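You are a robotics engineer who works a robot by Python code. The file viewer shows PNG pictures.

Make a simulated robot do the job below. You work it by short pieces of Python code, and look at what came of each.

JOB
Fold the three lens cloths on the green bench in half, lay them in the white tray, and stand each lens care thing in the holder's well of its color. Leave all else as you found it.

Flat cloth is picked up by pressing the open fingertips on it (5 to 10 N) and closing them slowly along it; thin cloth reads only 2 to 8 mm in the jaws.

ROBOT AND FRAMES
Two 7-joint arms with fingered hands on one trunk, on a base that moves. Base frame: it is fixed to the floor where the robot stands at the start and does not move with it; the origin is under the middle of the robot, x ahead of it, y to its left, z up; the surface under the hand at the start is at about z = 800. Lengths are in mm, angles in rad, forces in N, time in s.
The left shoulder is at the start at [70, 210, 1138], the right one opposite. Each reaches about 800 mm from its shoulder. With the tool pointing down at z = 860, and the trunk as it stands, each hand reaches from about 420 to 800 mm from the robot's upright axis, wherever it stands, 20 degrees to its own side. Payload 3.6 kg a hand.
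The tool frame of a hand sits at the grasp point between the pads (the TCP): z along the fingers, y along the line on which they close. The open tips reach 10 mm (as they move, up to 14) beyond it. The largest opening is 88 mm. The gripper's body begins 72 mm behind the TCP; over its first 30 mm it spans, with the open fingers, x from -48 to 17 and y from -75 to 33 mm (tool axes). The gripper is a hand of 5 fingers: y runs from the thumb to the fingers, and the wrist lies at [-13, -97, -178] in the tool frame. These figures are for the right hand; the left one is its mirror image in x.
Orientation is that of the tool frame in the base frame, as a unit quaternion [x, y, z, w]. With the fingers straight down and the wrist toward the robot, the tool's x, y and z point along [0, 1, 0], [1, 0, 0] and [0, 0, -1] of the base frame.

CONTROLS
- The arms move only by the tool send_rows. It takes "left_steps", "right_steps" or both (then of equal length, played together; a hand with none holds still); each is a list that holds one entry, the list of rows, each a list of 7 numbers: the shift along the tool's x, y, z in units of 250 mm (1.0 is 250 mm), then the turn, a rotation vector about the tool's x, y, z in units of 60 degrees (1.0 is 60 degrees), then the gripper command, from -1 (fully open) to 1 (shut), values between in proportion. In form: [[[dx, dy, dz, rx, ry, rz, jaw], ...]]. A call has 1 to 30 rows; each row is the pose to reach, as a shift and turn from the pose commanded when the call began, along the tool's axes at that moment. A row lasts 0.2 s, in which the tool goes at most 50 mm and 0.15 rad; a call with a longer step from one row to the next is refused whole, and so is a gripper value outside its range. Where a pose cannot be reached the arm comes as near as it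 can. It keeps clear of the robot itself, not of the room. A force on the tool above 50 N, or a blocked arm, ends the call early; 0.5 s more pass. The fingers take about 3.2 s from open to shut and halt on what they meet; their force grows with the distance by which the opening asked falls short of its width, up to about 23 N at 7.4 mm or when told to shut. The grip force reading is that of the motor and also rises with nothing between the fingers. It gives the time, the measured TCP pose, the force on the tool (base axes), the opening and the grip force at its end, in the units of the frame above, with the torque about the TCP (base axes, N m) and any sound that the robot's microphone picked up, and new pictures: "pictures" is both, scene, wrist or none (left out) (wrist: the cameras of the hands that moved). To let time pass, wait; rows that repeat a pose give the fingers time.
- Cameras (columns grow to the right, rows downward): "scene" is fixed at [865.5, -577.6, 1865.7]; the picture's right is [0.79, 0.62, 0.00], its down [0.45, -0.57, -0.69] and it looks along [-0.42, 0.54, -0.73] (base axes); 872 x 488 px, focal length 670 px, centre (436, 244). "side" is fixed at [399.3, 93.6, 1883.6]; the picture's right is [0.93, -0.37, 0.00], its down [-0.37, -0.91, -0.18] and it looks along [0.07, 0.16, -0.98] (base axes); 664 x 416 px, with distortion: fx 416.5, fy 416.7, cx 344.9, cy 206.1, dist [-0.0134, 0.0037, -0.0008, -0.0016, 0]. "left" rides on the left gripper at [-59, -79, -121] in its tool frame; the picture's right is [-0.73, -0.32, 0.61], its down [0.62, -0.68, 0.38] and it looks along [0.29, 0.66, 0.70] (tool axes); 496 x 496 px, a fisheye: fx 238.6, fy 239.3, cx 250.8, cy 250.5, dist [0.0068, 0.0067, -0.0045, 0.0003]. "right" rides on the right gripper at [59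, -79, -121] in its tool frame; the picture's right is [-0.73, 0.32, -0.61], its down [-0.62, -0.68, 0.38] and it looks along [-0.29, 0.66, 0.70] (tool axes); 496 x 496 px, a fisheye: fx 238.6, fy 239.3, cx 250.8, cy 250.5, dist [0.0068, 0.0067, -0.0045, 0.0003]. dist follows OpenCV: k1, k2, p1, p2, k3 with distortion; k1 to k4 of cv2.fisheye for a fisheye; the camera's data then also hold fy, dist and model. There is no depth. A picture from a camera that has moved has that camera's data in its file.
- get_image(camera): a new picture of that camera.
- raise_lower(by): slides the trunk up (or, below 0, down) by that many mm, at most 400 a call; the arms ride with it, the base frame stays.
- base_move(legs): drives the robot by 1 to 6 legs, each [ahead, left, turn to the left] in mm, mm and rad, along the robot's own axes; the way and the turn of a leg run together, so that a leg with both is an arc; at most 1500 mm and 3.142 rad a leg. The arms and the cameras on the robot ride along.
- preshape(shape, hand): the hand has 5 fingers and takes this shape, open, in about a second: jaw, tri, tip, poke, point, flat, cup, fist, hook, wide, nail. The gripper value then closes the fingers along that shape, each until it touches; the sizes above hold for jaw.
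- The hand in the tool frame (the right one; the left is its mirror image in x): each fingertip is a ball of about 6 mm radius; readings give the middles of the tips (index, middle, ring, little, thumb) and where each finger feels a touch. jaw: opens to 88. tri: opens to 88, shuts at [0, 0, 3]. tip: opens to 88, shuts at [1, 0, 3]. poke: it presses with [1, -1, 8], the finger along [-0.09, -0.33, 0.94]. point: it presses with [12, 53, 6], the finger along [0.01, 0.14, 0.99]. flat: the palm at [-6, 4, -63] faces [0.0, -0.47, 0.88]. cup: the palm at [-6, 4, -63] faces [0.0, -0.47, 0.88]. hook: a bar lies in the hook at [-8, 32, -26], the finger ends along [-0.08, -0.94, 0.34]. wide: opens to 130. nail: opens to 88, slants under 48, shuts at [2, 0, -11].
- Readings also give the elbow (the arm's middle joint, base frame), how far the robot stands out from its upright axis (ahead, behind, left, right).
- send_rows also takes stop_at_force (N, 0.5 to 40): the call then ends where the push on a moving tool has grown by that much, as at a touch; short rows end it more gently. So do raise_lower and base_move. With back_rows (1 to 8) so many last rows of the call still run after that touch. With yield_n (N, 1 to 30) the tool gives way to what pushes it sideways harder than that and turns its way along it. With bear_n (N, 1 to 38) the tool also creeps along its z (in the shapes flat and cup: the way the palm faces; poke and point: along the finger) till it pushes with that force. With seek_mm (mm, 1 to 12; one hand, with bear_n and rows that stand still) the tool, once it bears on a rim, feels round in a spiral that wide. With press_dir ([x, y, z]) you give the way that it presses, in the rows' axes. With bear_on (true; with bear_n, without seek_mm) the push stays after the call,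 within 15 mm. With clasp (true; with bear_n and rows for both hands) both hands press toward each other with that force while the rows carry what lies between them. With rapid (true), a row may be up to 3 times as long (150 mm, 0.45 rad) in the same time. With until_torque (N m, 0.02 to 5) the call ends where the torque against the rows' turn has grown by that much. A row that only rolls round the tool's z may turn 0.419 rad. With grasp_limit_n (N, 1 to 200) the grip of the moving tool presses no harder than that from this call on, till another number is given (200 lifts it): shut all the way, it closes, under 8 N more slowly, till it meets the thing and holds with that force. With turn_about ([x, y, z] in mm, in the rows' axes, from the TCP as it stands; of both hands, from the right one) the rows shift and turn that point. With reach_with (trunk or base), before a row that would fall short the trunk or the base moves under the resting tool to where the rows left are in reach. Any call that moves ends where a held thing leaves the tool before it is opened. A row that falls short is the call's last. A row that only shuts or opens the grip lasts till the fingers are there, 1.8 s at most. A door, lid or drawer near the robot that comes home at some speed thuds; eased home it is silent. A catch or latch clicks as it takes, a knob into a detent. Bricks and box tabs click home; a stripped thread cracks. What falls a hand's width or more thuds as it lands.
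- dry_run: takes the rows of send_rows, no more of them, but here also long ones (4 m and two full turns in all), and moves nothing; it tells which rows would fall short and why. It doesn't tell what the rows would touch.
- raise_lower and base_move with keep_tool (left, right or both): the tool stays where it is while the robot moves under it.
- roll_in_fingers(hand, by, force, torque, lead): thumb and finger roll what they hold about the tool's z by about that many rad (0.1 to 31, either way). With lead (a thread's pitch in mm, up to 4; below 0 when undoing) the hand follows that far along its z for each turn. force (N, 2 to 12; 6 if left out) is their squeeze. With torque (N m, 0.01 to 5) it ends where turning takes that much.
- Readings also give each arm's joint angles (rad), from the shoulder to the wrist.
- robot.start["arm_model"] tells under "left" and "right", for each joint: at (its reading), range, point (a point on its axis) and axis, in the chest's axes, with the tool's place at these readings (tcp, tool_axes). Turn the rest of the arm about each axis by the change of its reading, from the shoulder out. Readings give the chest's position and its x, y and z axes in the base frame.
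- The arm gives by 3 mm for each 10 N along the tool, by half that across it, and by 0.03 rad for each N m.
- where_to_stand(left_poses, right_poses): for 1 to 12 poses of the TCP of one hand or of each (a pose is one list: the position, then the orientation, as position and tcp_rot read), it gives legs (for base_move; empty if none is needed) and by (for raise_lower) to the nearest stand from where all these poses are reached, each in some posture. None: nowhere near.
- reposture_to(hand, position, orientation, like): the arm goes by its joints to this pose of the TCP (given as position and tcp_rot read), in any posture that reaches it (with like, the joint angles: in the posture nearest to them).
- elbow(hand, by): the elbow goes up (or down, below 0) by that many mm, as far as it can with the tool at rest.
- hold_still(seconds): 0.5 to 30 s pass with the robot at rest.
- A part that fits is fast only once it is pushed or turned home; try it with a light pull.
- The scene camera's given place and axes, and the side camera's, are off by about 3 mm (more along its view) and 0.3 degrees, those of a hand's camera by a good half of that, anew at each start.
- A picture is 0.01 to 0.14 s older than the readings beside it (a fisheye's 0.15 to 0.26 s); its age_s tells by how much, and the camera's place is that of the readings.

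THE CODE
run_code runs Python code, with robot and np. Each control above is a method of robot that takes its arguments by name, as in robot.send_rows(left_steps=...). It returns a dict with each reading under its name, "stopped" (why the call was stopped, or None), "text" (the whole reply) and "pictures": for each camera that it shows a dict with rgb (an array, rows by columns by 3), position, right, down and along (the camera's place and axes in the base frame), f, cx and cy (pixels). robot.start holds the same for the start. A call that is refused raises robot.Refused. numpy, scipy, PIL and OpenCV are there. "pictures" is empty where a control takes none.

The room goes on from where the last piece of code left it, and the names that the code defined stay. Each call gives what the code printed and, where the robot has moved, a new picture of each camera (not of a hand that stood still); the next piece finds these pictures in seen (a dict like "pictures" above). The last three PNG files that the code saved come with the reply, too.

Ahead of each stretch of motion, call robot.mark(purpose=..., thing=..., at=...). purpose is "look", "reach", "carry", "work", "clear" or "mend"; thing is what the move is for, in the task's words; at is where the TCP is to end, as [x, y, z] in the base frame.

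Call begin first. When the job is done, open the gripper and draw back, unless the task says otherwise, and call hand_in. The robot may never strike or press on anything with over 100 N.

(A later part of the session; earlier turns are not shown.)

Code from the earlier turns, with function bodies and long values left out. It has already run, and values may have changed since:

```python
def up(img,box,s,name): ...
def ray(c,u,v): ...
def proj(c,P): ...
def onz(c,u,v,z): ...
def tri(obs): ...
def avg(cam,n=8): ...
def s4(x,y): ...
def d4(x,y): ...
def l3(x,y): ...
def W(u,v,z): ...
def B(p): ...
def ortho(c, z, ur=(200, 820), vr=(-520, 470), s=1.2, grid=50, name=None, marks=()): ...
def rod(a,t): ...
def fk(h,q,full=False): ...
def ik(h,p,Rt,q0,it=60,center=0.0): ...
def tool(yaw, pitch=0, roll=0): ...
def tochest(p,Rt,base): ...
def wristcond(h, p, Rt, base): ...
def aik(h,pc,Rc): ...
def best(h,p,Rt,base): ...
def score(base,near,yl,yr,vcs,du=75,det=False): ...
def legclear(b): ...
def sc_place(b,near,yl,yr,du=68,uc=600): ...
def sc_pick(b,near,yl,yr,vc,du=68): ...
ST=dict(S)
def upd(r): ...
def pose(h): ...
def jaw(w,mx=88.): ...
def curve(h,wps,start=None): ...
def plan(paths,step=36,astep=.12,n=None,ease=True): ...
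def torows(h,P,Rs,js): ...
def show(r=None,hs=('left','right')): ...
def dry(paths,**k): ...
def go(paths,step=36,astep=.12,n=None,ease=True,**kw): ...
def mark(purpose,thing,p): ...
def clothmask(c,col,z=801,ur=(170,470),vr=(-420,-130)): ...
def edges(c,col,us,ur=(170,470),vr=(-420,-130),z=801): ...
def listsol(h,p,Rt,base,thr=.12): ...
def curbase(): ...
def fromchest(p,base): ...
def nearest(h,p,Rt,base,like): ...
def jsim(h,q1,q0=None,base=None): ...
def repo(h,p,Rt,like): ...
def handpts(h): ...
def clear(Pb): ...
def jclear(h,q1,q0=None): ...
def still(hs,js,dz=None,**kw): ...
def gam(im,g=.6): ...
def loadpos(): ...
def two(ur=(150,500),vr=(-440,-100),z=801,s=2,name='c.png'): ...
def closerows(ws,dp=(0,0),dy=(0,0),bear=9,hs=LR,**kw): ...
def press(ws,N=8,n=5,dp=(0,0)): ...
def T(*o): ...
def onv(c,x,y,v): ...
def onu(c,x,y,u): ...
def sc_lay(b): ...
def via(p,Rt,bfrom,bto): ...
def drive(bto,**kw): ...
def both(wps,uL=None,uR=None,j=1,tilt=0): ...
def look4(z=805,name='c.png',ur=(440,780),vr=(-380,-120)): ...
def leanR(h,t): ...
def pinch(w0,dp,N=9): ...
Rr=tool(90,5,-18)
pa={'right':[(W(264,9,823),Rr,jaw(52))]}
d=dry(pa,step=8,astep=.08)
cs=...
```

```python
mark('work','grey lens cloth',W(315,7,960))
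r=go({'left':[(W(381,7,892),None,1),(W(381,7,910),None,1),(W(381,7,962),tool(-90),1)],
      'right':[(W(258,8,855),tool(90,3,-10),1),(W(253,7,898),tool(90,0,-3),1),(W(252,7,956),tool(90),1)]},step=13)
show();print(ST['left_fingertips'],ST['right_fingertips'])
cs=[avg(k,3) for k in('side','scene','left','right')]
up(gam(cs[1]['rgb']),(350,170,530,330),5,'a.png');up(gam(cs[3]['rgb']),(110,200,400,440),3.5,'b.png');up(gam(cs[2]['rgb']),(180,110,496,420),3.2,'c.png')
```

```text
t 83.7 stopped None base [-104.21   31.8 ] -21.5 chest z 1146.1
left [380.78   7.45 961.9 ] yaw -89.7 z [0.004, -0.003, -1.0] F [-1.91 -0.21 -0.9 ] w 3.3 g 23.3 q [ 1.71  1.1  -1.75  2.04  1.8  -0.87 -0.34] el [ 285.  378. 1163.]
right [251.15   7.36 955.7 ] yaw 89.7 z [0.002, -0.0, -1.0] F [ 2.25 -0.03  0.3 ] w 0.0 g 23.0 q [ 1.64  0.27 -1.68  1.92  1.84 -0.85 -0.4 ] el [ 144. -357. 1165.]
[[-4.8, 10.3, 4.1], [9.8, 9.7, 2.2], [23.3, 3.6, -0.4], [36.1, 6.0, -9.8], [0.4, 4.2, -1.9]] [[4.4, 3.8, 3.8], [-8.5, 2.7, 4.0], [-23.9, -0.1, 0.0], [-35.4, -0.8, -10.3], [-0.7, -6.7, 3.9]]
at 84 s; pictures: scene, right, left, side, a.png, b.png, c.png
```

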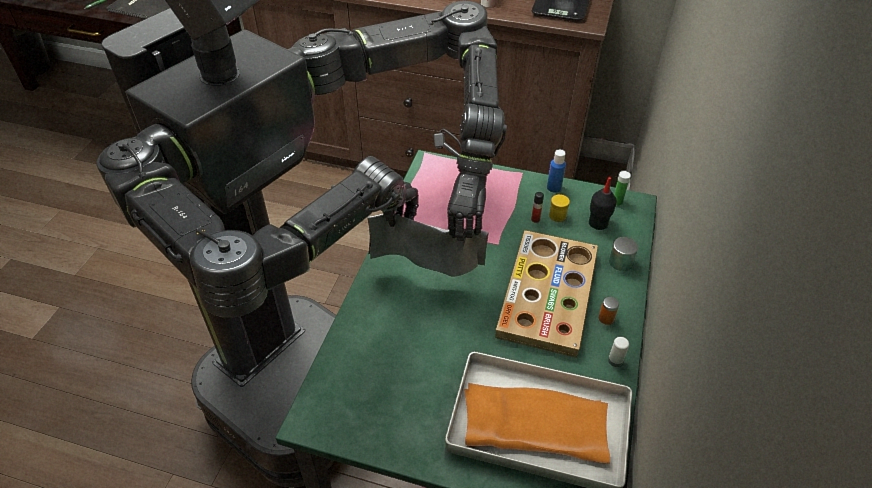

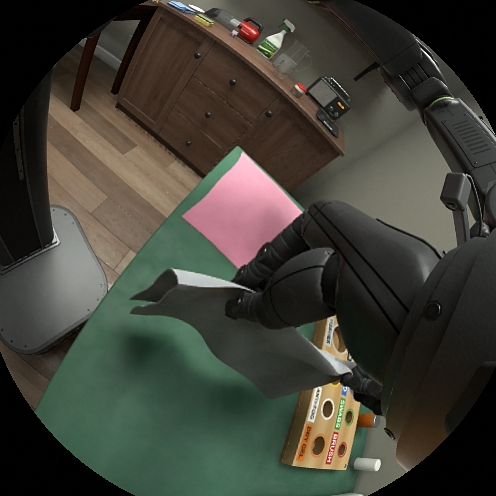

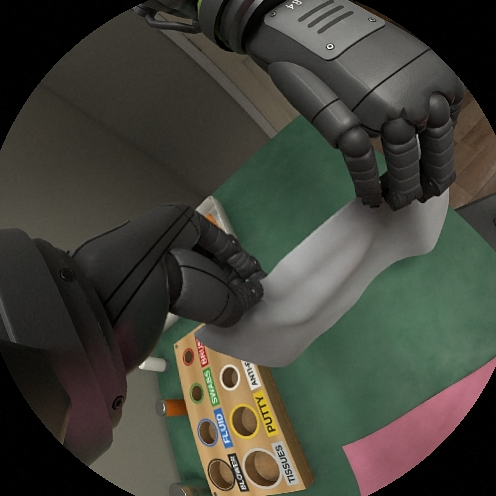

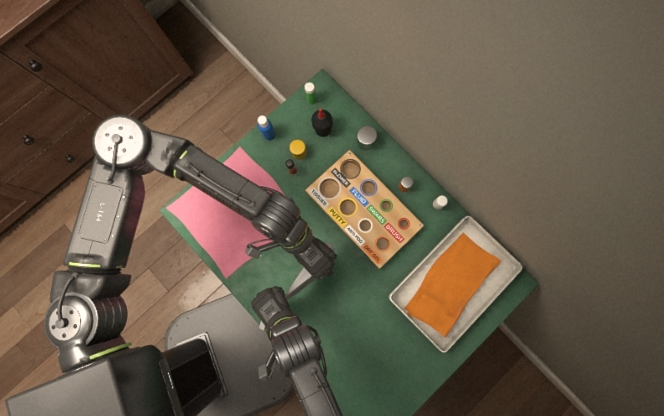

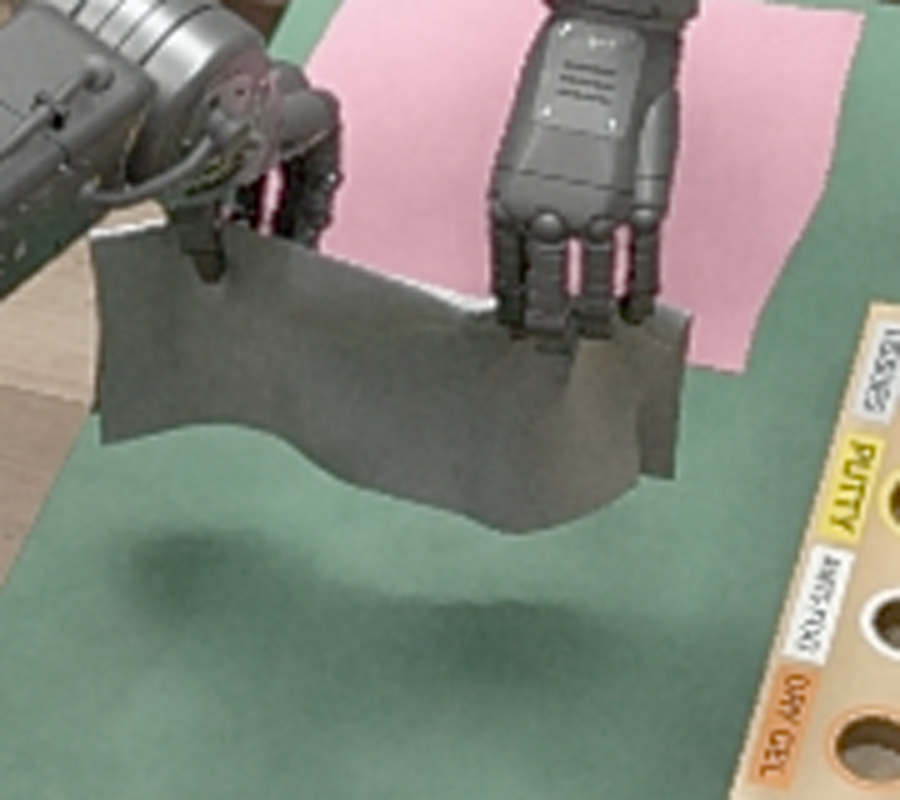

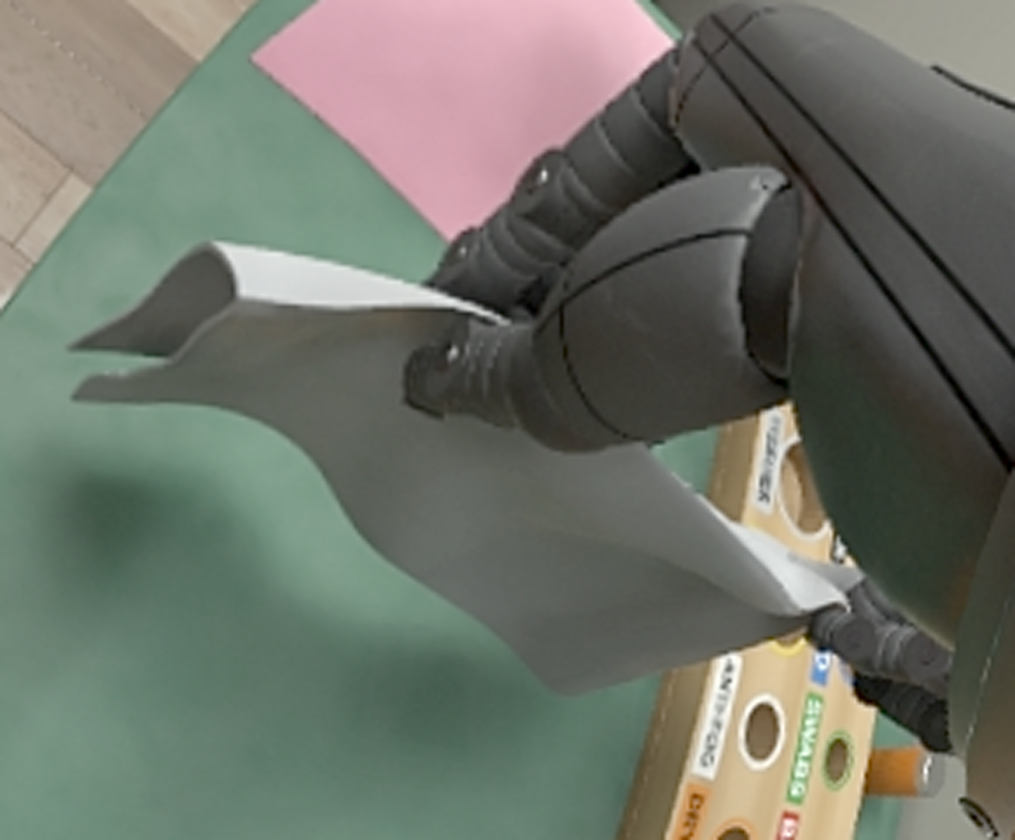

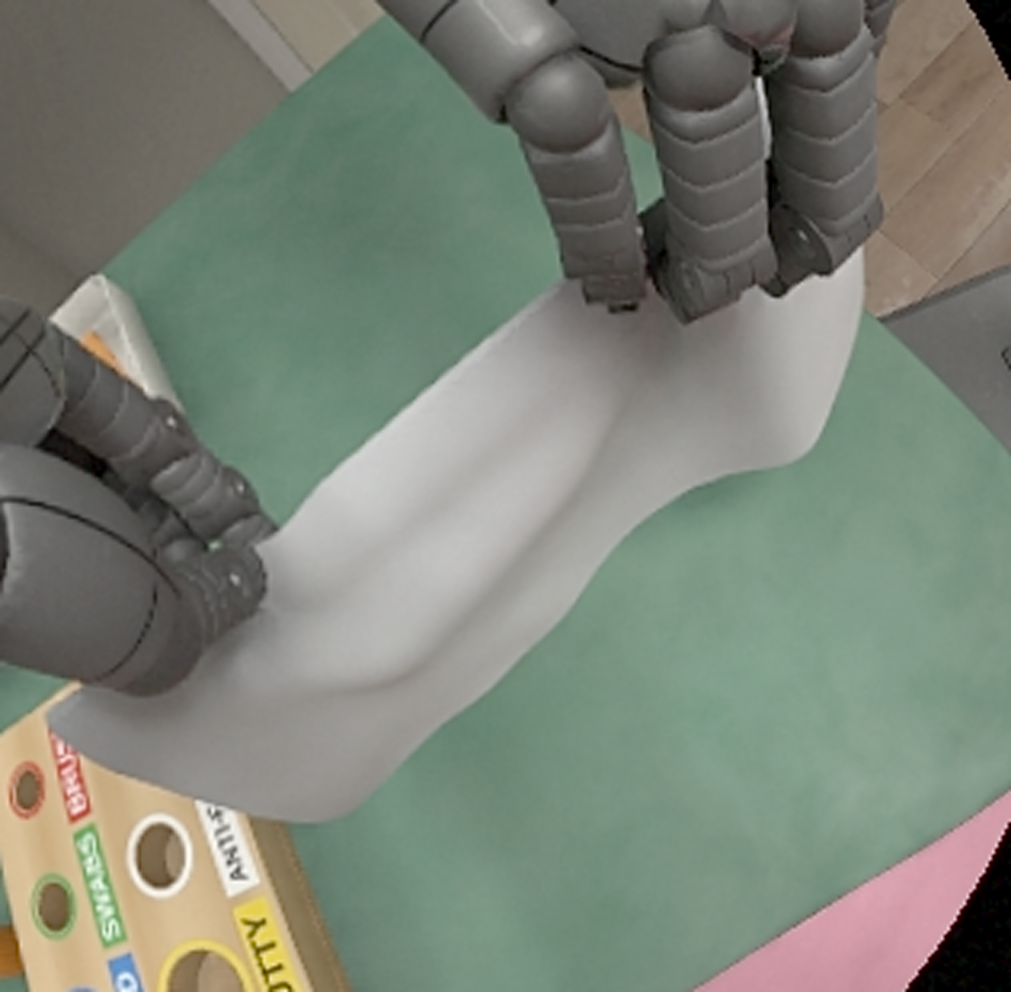

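```python
sdn,scn,lfn,rtn=cs
print('near-right',T((rtn,130.6,314),(scn,370.4,258.4)),'near-left',T((rtn,130,299.7),(scn,368.4,252.6)),'kink',T((rtn,272,398),(scn,454,276.6)))
print('far corners',[onv(scn,x,y,v) for x,y in[(477.6,265.6),(484.8,265.6)] for v in(0,10,20)])
print('far top',T((lfn,195,335),(scn,488,233.2)))
bT=(112,-25,-25,1146)
pa={}
for h,yaw,u,z in(('left',-90,667,972),('right',90,539,966)):
    p,Rt=via(W(u,-190,z),tool(yaw),curbase(),bT);print(h,B(p));pa[h]=[(p,Rt,1)]
dry(pa,step=22);
```

```text
near-right (array([205.4, -19.1, 855.2]), np.float64(0.9)) near-left (array([197.8,  -9.6, 860.2]), np.float64(1.2)) kink (array([383. , -23.5, 862. ]), np.float64(0.3))
far corners [array([424.3,   0. , 883. ]), array([422.3,  10. , 871.5]), array([420.4,  20. , 860. ]), array([438.5,  -0. , 887.6]), array([436.7,  10. , 876.1]), array([434.9,  20. , 864.7])]
far top (array([438. ,   8.8, 969. ]), np.float64(0.1))
left [ 461.44 -105.7   972.  ]
right [ 333.67 -113.42  966.  ]
rows 9 every row is in reach
left fingertips at the last pose, as now bent (base frame): [[467.0, 60.0, 968.0], [481.0, 66.0, 970.0], [490.0, 77.0, 972.0], [503.0, 80.0, 982.0], [469.0, 67.0, 974.0]]
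right fingertips at the last pose, as now bent (base frame): [[346.0, 19.0, 962.0], [358.0, 23.0, 962.0], [374.0, 27.0, 965.0], [385.0, 33.0, 976.0], [356.0, 11.0, 962.0]]
at 84 s; pictures: scene, side
```

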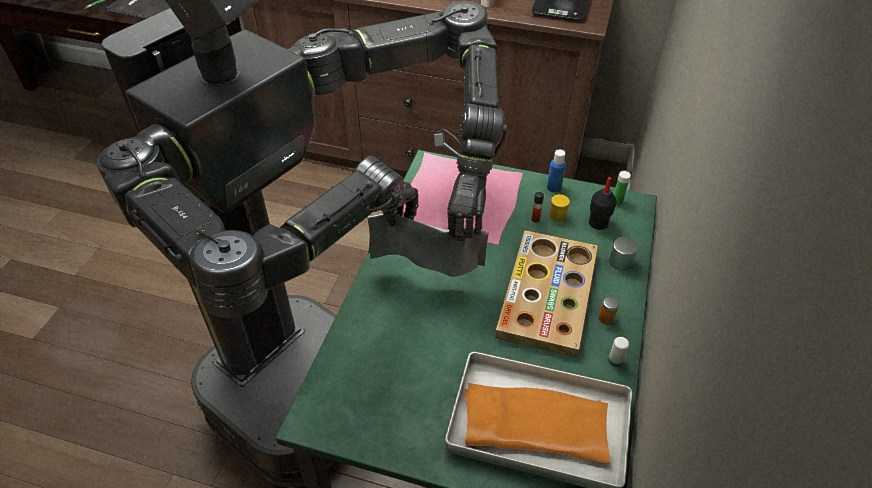

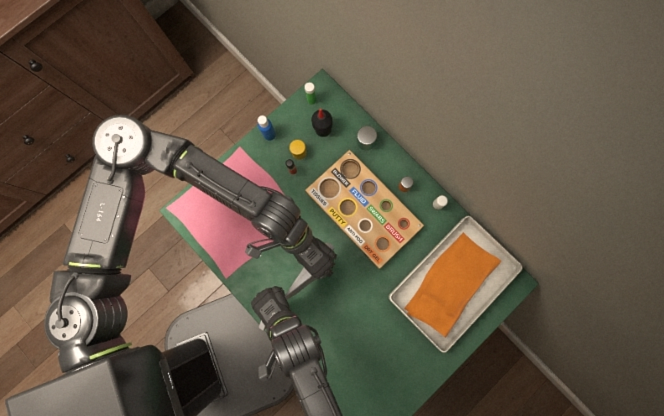

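```python
bT=(114,-32,-25,1146)
pa={}
for h,yaw,u,z in(('left',-90,666,964),('right',90,538,958)):
    p,Rt=via(W(u,-295,z),tool(yaw),curbase(),bT);print(h,B(p));pa[h]=[(p,Rt,1)]
d=dry(pa,step=24)
if 'short' not in d['text']:
    mark('carry','grey lens cloth',W(602,-295,960))
    r=go(pa,step=24);show()
    if not r['stopped']:
        r=drive(bT);show()
        cs=look4(z=810)
```

```text
left [ 464.35 -203.71  964.  ]
right [ 336.59 -211.43  958.  ]
rows 12 every row is in reach
left fingertips at the last pose, as now bent (base frame): [[506.0, -31.0, 959.0], [519.0, -24.0, 961.0], [529.0, -13.0, 963.0], [541.0, -10.0, 973.0], [508.0, -23.0, 965.0]]
right fingertips at the last pose, as now bent (base frame): [[385.0, -71.0, 954.0], [397.0, -67.0, 954.0], [413.0, -63.0, 957.0], [424.0, -57.0, 968.0], [395.0, -79.0, 954.0]]
t 88.0 stopped None base [-104.21   31.8 ] -21.5 chest z 1146.4
left [ 463.47 -204.48  963.1 ] yaw -86.6 z [0.001, 0.004, -1.0] F [-0.98 -0.04 -0.5 ] w 3.3 g 23.2 q [ 1.62  0.35 -1.67  1.21  1.85 -0.9  -0.36] el [ 342.  158. 1159.]
right [ 336.87 -212.11  958.3 ] yaw 93.6 z [0.004, -0.001, -1.0] F [ 0.89 -0.46 -0.9 ] w 0.0 g 22.8 q [ 1.58  0.57 -1.62  1.48  2.18 -1.26 -1.22] el [  85. -427. 1149.]
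t 90.4 stopped None base [108.09 -40.21] -24.4 chest z 1146.4
left [ 665.91 -295.16  963.  ] yaw -89.6 z [-0.003, 0.005, -1.0] F [-1.22 -0.38  0.  ] w 3.3 g 23.7 q [ 1.62  0.35 -1.67  1.2   1.86 -0.9  -0.37] el [ 562.   73. 1158.]
right [ 538.8  -295.39  957.8 ] yaw 90.7 z [0.004, -0.001, -1.0] F [ 0.76  0.02 -0.8 ] w 0.0 g 23.0 q [ 1.58  0.57 -1.62  1.48  2.18 -1.26 -1.22] el [ 275. -497. 1149.]
at 91 s; pictures: scene, right, left, side, c.png
```

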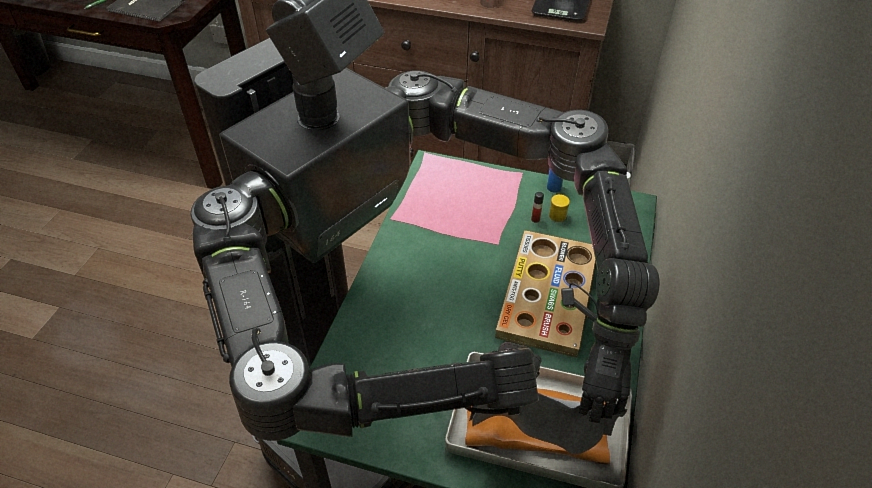

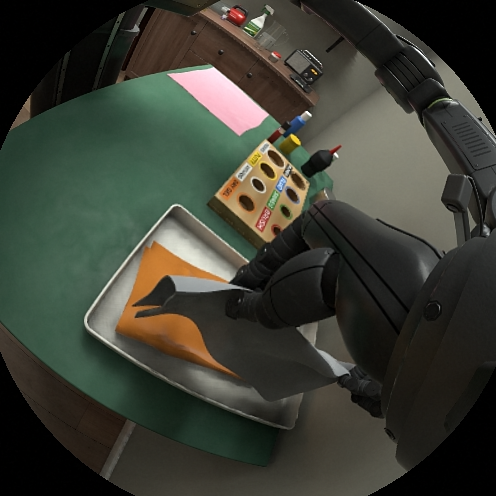

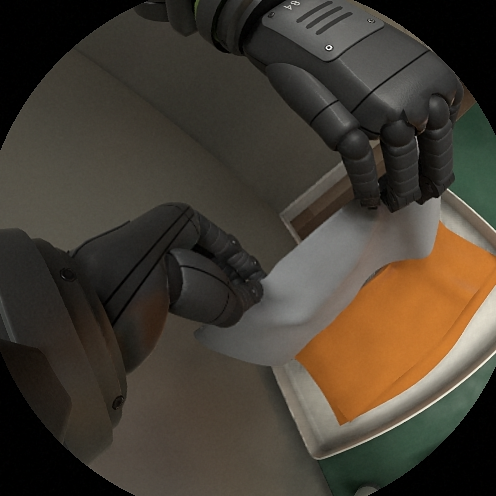

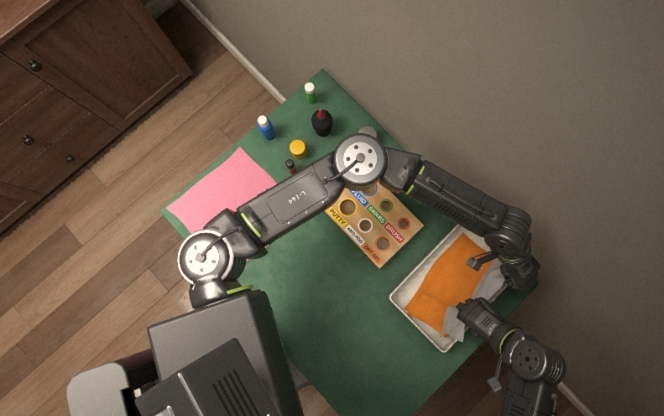

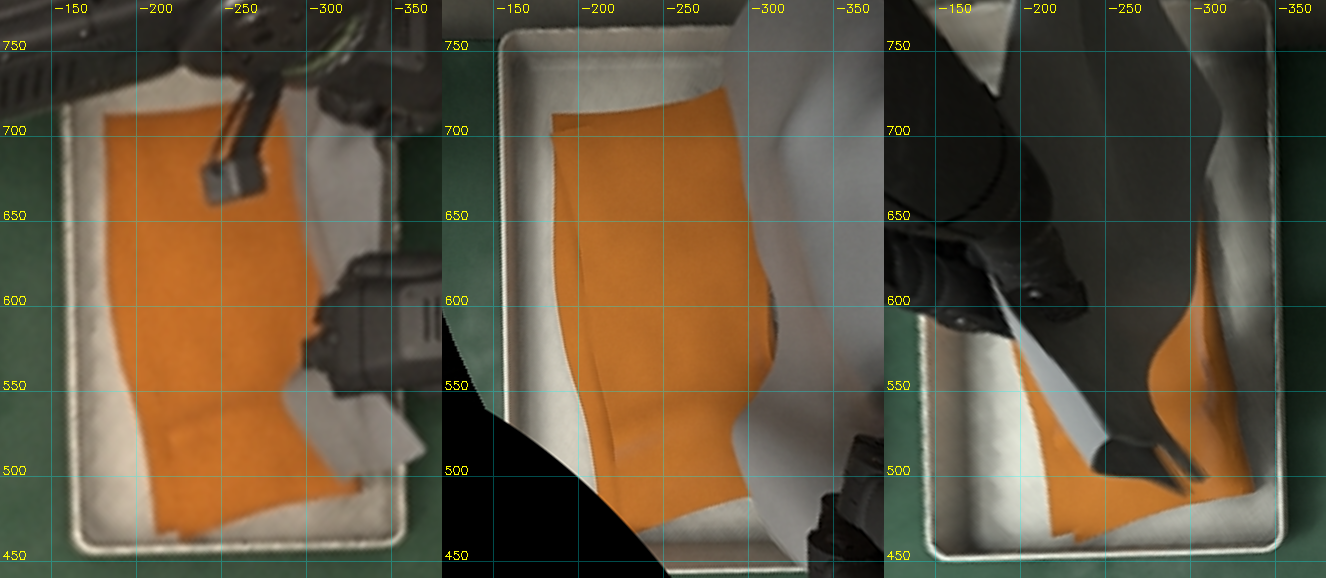

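```python
def lay(wps,uL,uR,dz=3,j=1):
    out={'left':[],'right':[]}
    for w in wps:
        v,z=w[:2];t=w[2] if len(w)>2 else 0;jj=w[3] if len(w)>3 else j;d=dz*min(1,(z-825)/60)
        out['left'].append((W(uL,v+1,z+d),leanR('left',t),jj));out['right'].append((W(uR,v-1,z-d),leanR('right',t),jj))
    return out
mark('carry','grey lens cloth',W(600,-215,830))
r=go(lay([(-306,935),(-304,918),(-285,908),(-262,895),(-243,876)],663,535),step=10);show()
cs=look4(z=810);up(gam(cs[3]['rgb']),(60,200,400,460),3.3,'a.png');up(gam(cs[2]['rgb']),(180,110,496,440),3,'b.png')
```

```text
t 94.8 stopped None base [108.18 -40.25] -24.4 chest z 1148.5
left [ 662.45 -241.42  879.2 ] yaw -90.2 z [-0.003, -0.004, -1.0] F [-1.35 -0.97  0.2 ] w 3.3 g 22.8 q [ 1.48  0.51 -1.71  1.36  1.78 -0.76 -0.41] el [ 566.  123. 1118.]
right [ 534.64 -243.41  873.5 ] yaw 90.2 z [0.004, -0.001, -1.0] F [1.37 0.21 0.2 ] w 0.0 g 22.9 q [ 1.44  0.48 -1.68  1.51  2.06 -1.06 -1.17] el [ 293. -480. 1108.]
at 95 s; pictures: scene, right, left, side, c.png, a.png, b.png
```

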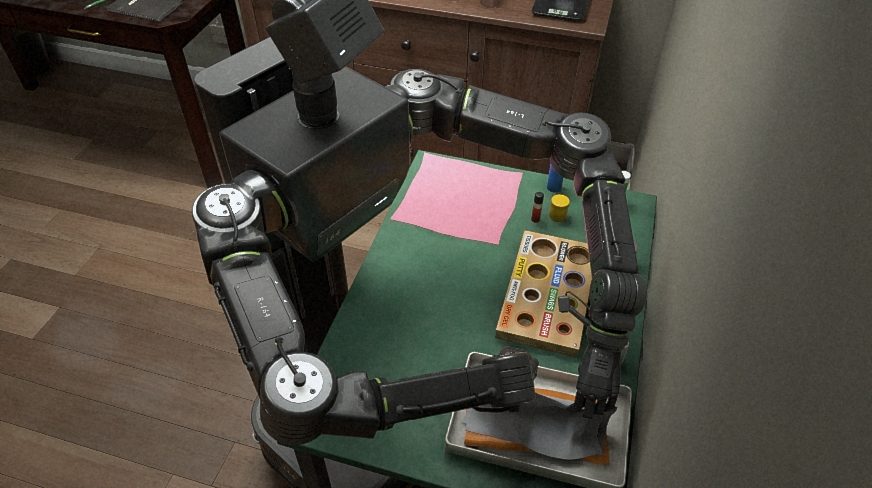

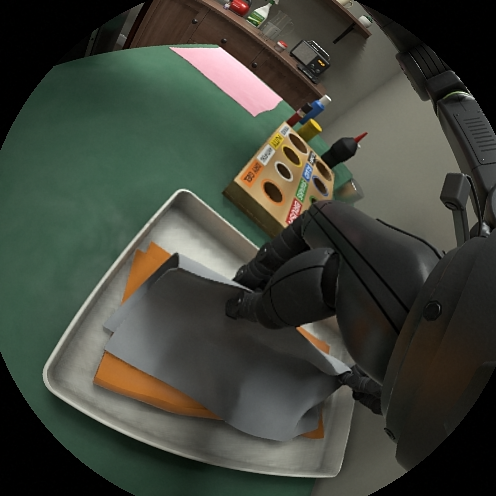

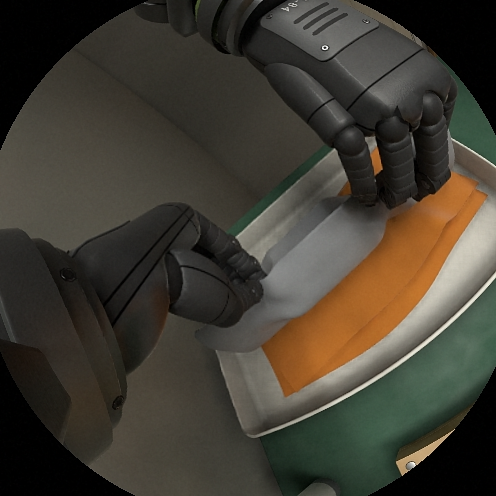

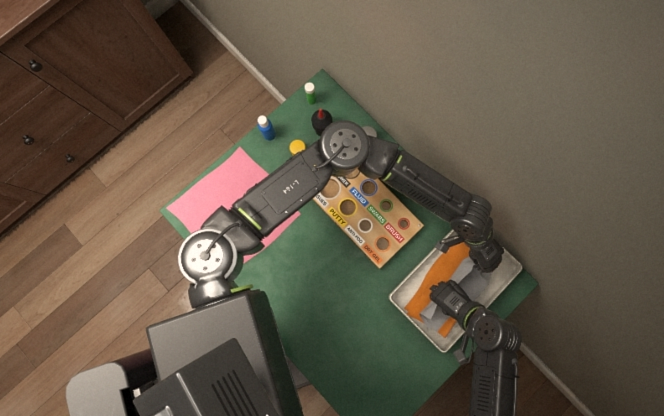

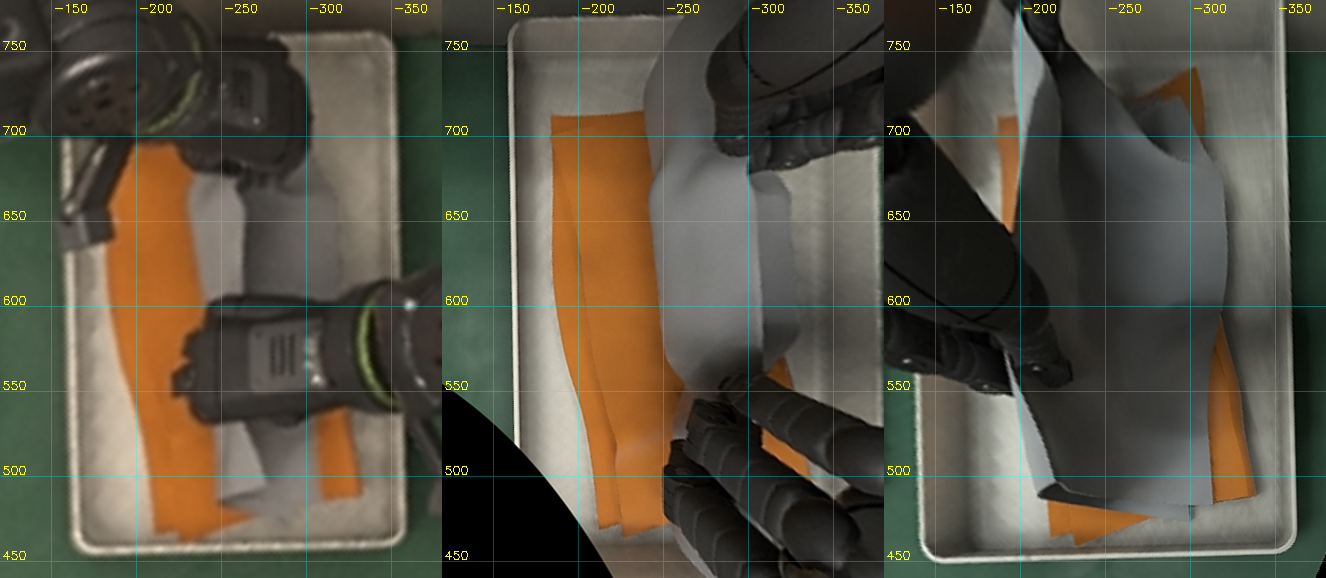

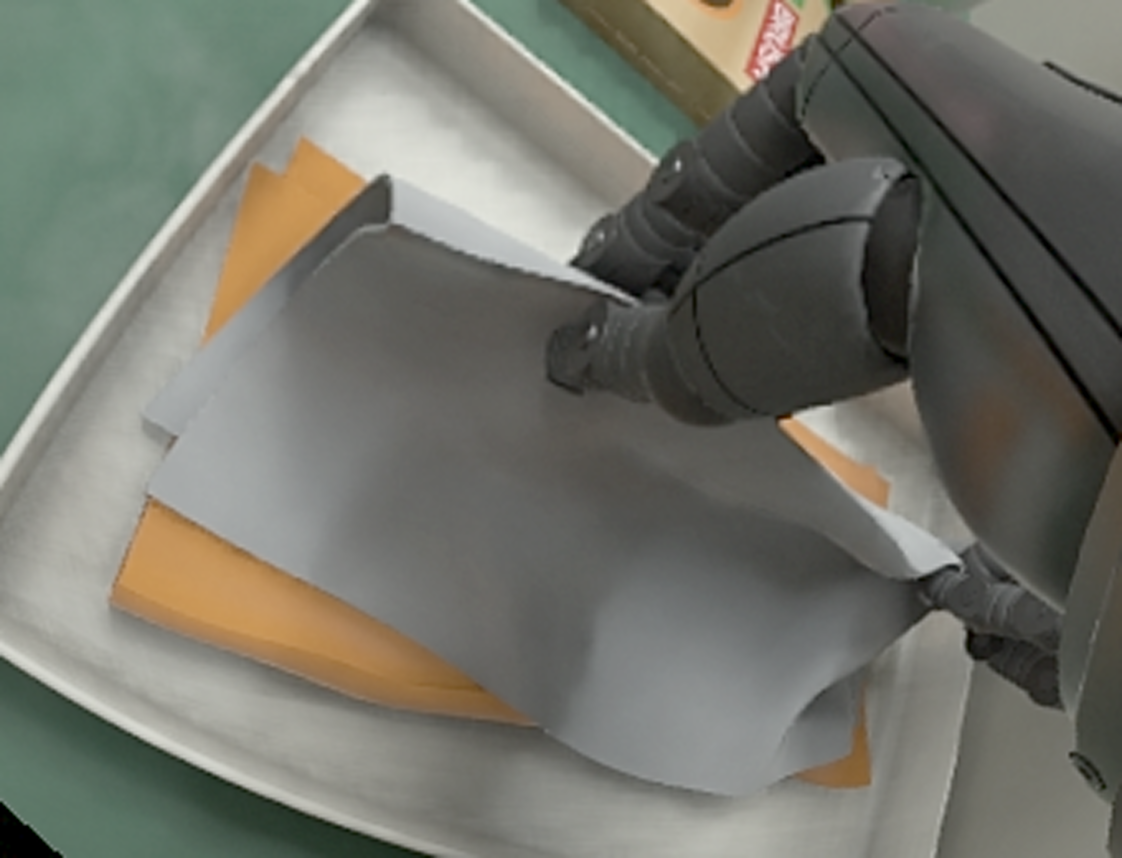

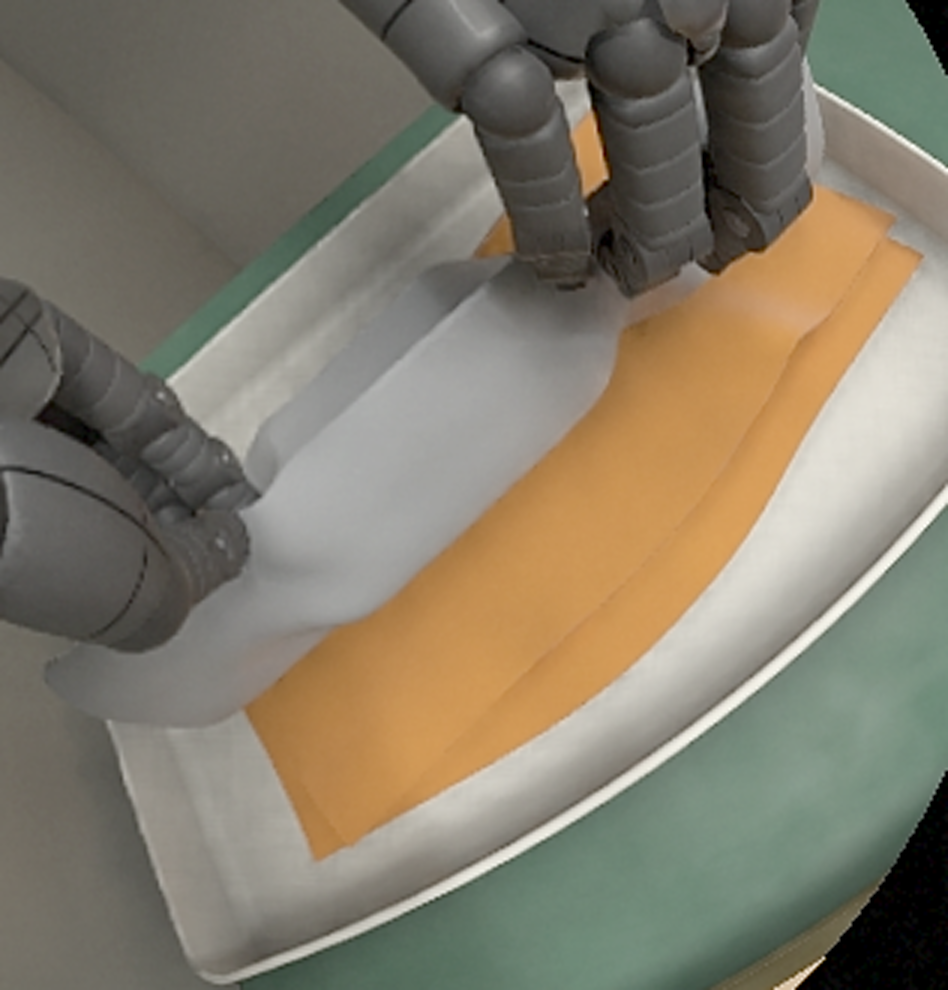

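```python
pa=lay([(-222,864,0),(-207,848,-6),(-199,832,-13)],663,535)
d=dry(pa,step=8,astep=.05)
if 'short' not in d['text']:
    r=go(pa,step=8,astep=.05);show()
    cs=look4(z=812);up(gam(cs[3]['rgb']),(40,200,400,496),3.1,'a.png');up(gam(cs[2]['rgb']),(180,110,496,440),3,'b.png')
```

```text
rows 11 every row is in reach
left fingertips at the last pose, as now bent (base frame): [[688.0, 48.0, 830.0], [702.0, 54.0, 832.0], [712.0, 65.0, 833.0], [724.0, 70.0, 843.0], [690.0, 57.0, 835.0]]
right fingertips at the last pose, as now bent (base frame): [[565.0, 11.0, 827.0], [578.0, 15.0, 827.0], [593.0, 19.0, 831.0], [604.0, 26.0, 842.0], [574.0, 3.0, 830.0]]
t 97.4 stopped None base [108.18 -40.25] -24.4 chest z 1145.5
left [ 663.   -197.11  832.4 ] yaw -89.8 z [0.003, -0.221, -0.975] F [-1.82 -1.32  0.4 ] w 3.3 g 22.8 q [ 1.27  0.72 -1.63  1.48  1.89 -0.52 -0.69] el [ 551.  191. 1070.]
right [ 534.84 -200.25  831.9 ] yaw 89.8 z [-0.011, -0.223, -0.975] F [ 3.34  0.29 -0.2 ] w 0.0 g 23.1 q [ 1.5   0.29 -1.85  1.51  1.87 -0.99 -0.91] el [ 333. -435. 1116.]
at 97 s; pictures: scene, right, left, side, c.png, a.png, b.png
```

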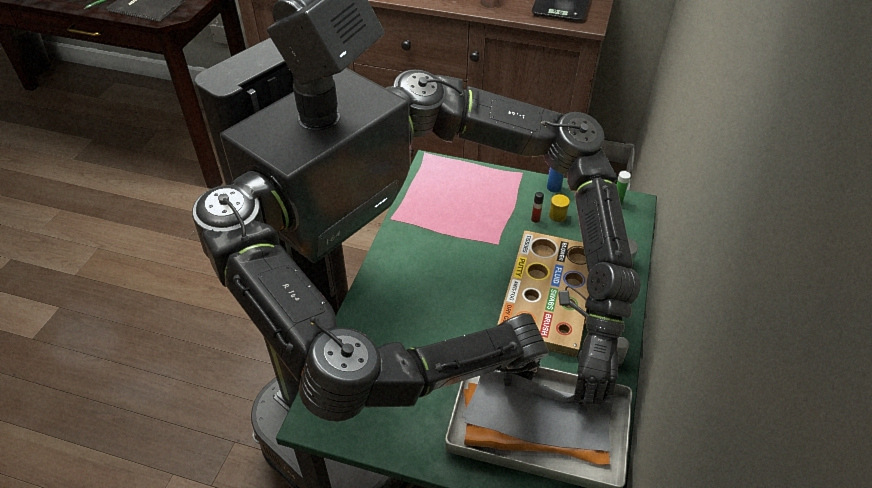

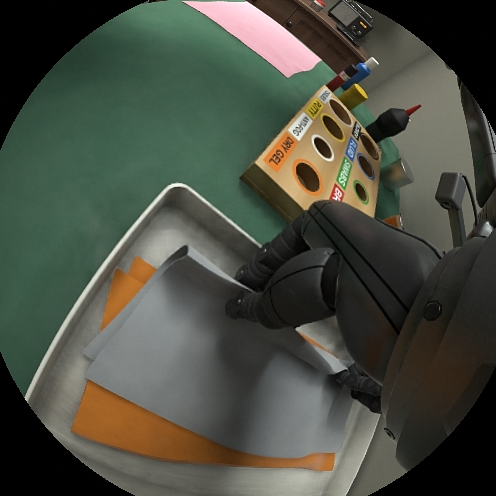

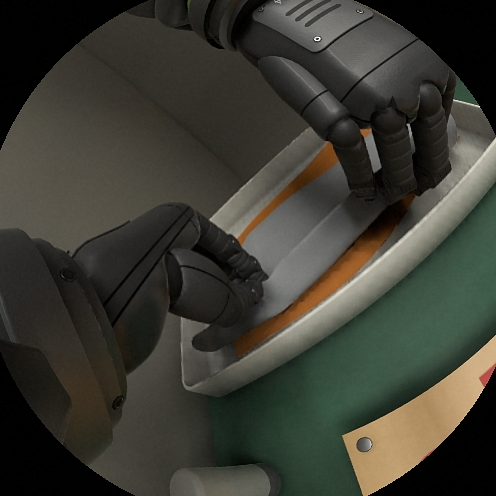

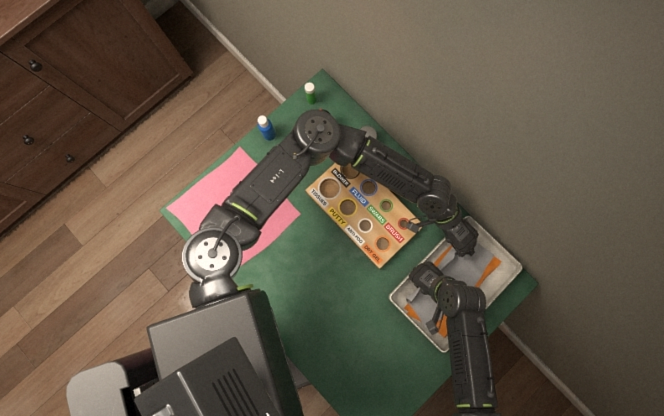

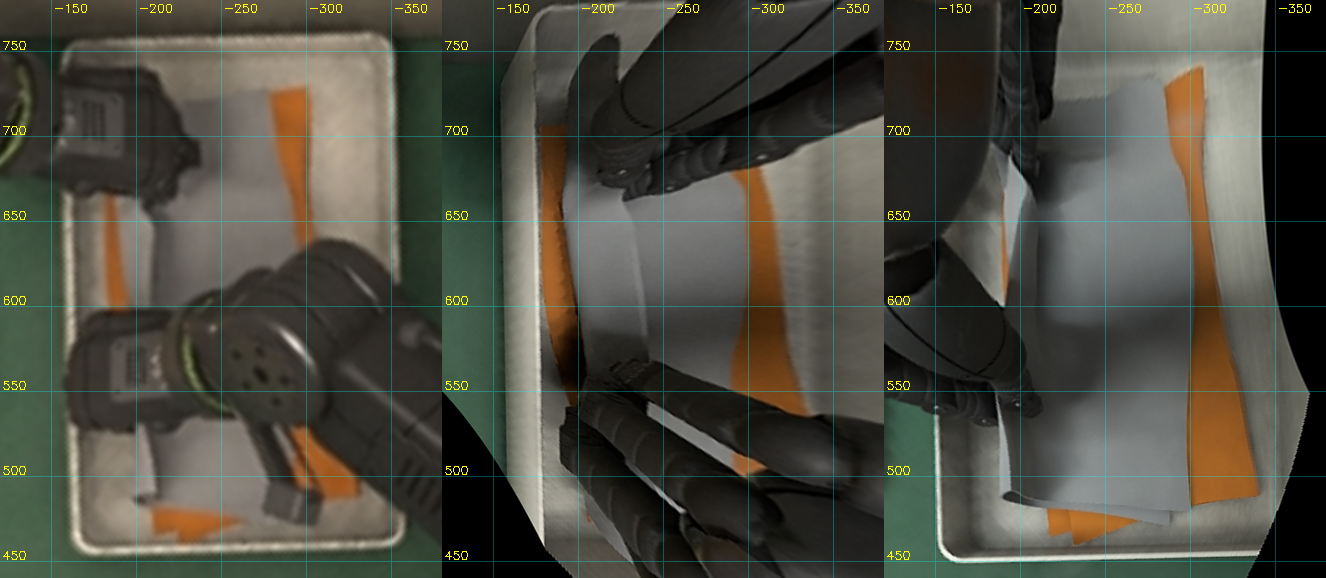

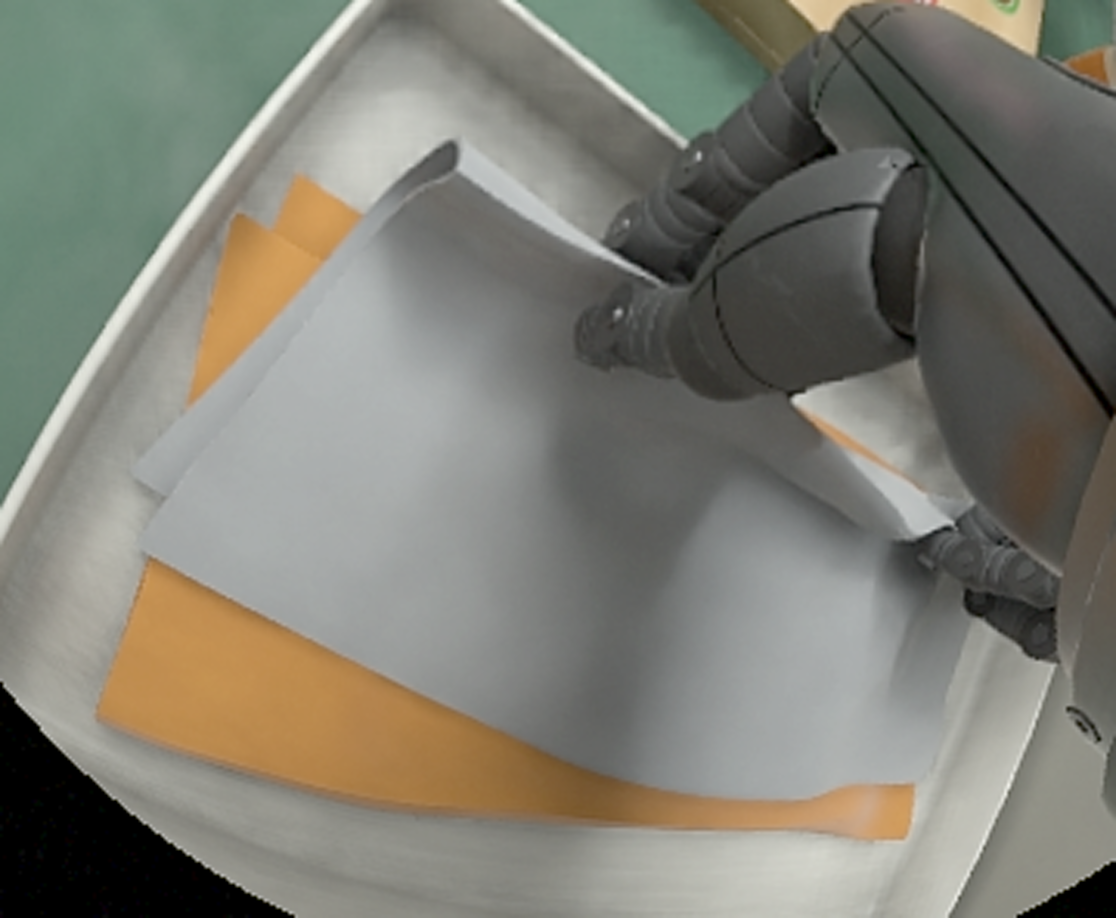

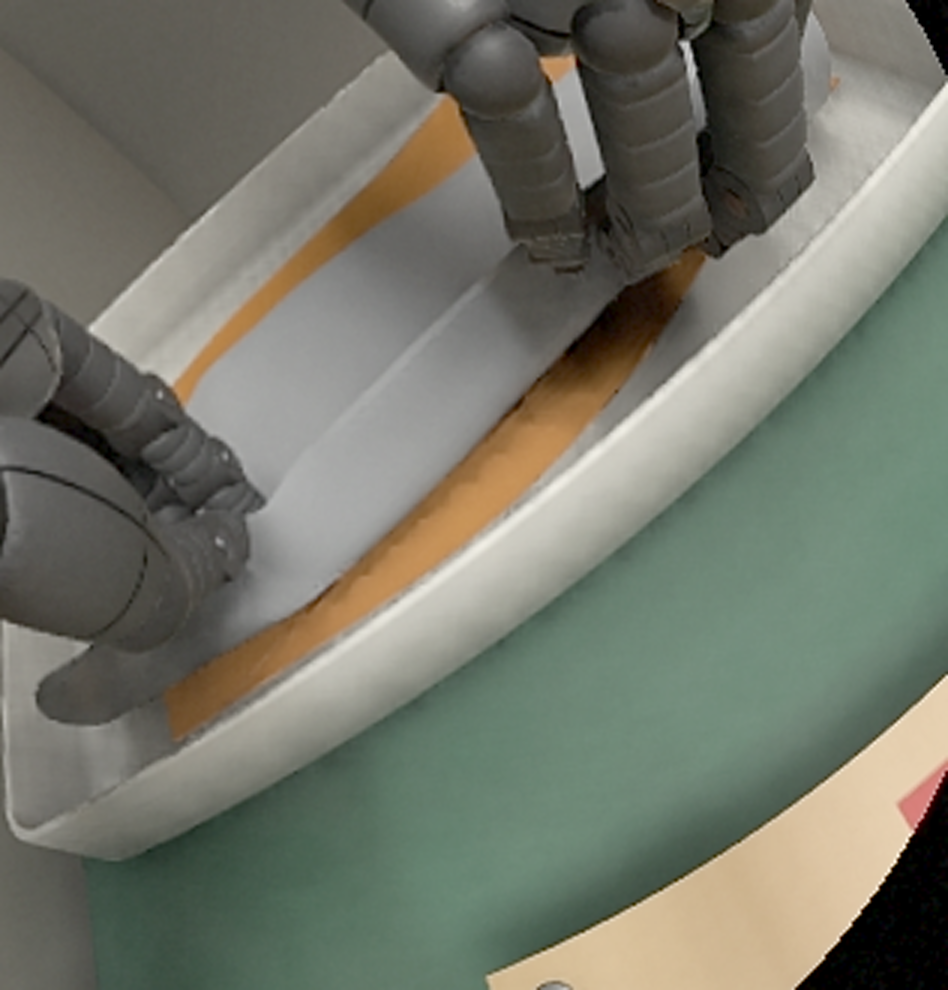

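```python
mark('clear','grey lens cloth',W(600,-194,838))
pa={'left':[(W(663,-195,833),None,jaw(16)),(W(663,-191,838),leanR('left',-8),jaw(34))],
    'right':[(W(535,-198,833),None,jaw(16)),(W(535,-194,838),leanR('right',-8),jaw(34))]}
r=go(pa,n=7,ease=False);show()
cs=look4(z=812);up(gam(cs[3]['rgb']),(40,200,400,496),3.1,'a.png');up(gam(cs[2]['rgb']),(180,110,496,440),3,'b.png')
```

```text
t 101.1 stopped None base [108.18 -40.25] -24.4 chest z 1145.5
left [ 663.11 -192.2   837.9 ] yaw -89.8 z [-0.0, -0.142, -0.99] F [ 0.28 -1.19 -0.4 ] w 30.0 g 0.0 q [ 1.34  0.7  -1.68  1.49  1.83 -0.58 -0.59] el [ 555.  186. 1084.]
right [ 534.62 -194.03  838.2 ] yaw 90.0 z [0.005, -0.143, -0.99] F [ 1.47 -0.37 -0.7 ] w 35.0 g 0.0 q [ 1.47  0.33 -1.8   1.52  1.9  -0.97 -0.96] el [ 326. -444. 1109.]
at 101 s; pictures: scene, right, left, side, c.png, a.png, b.png
```

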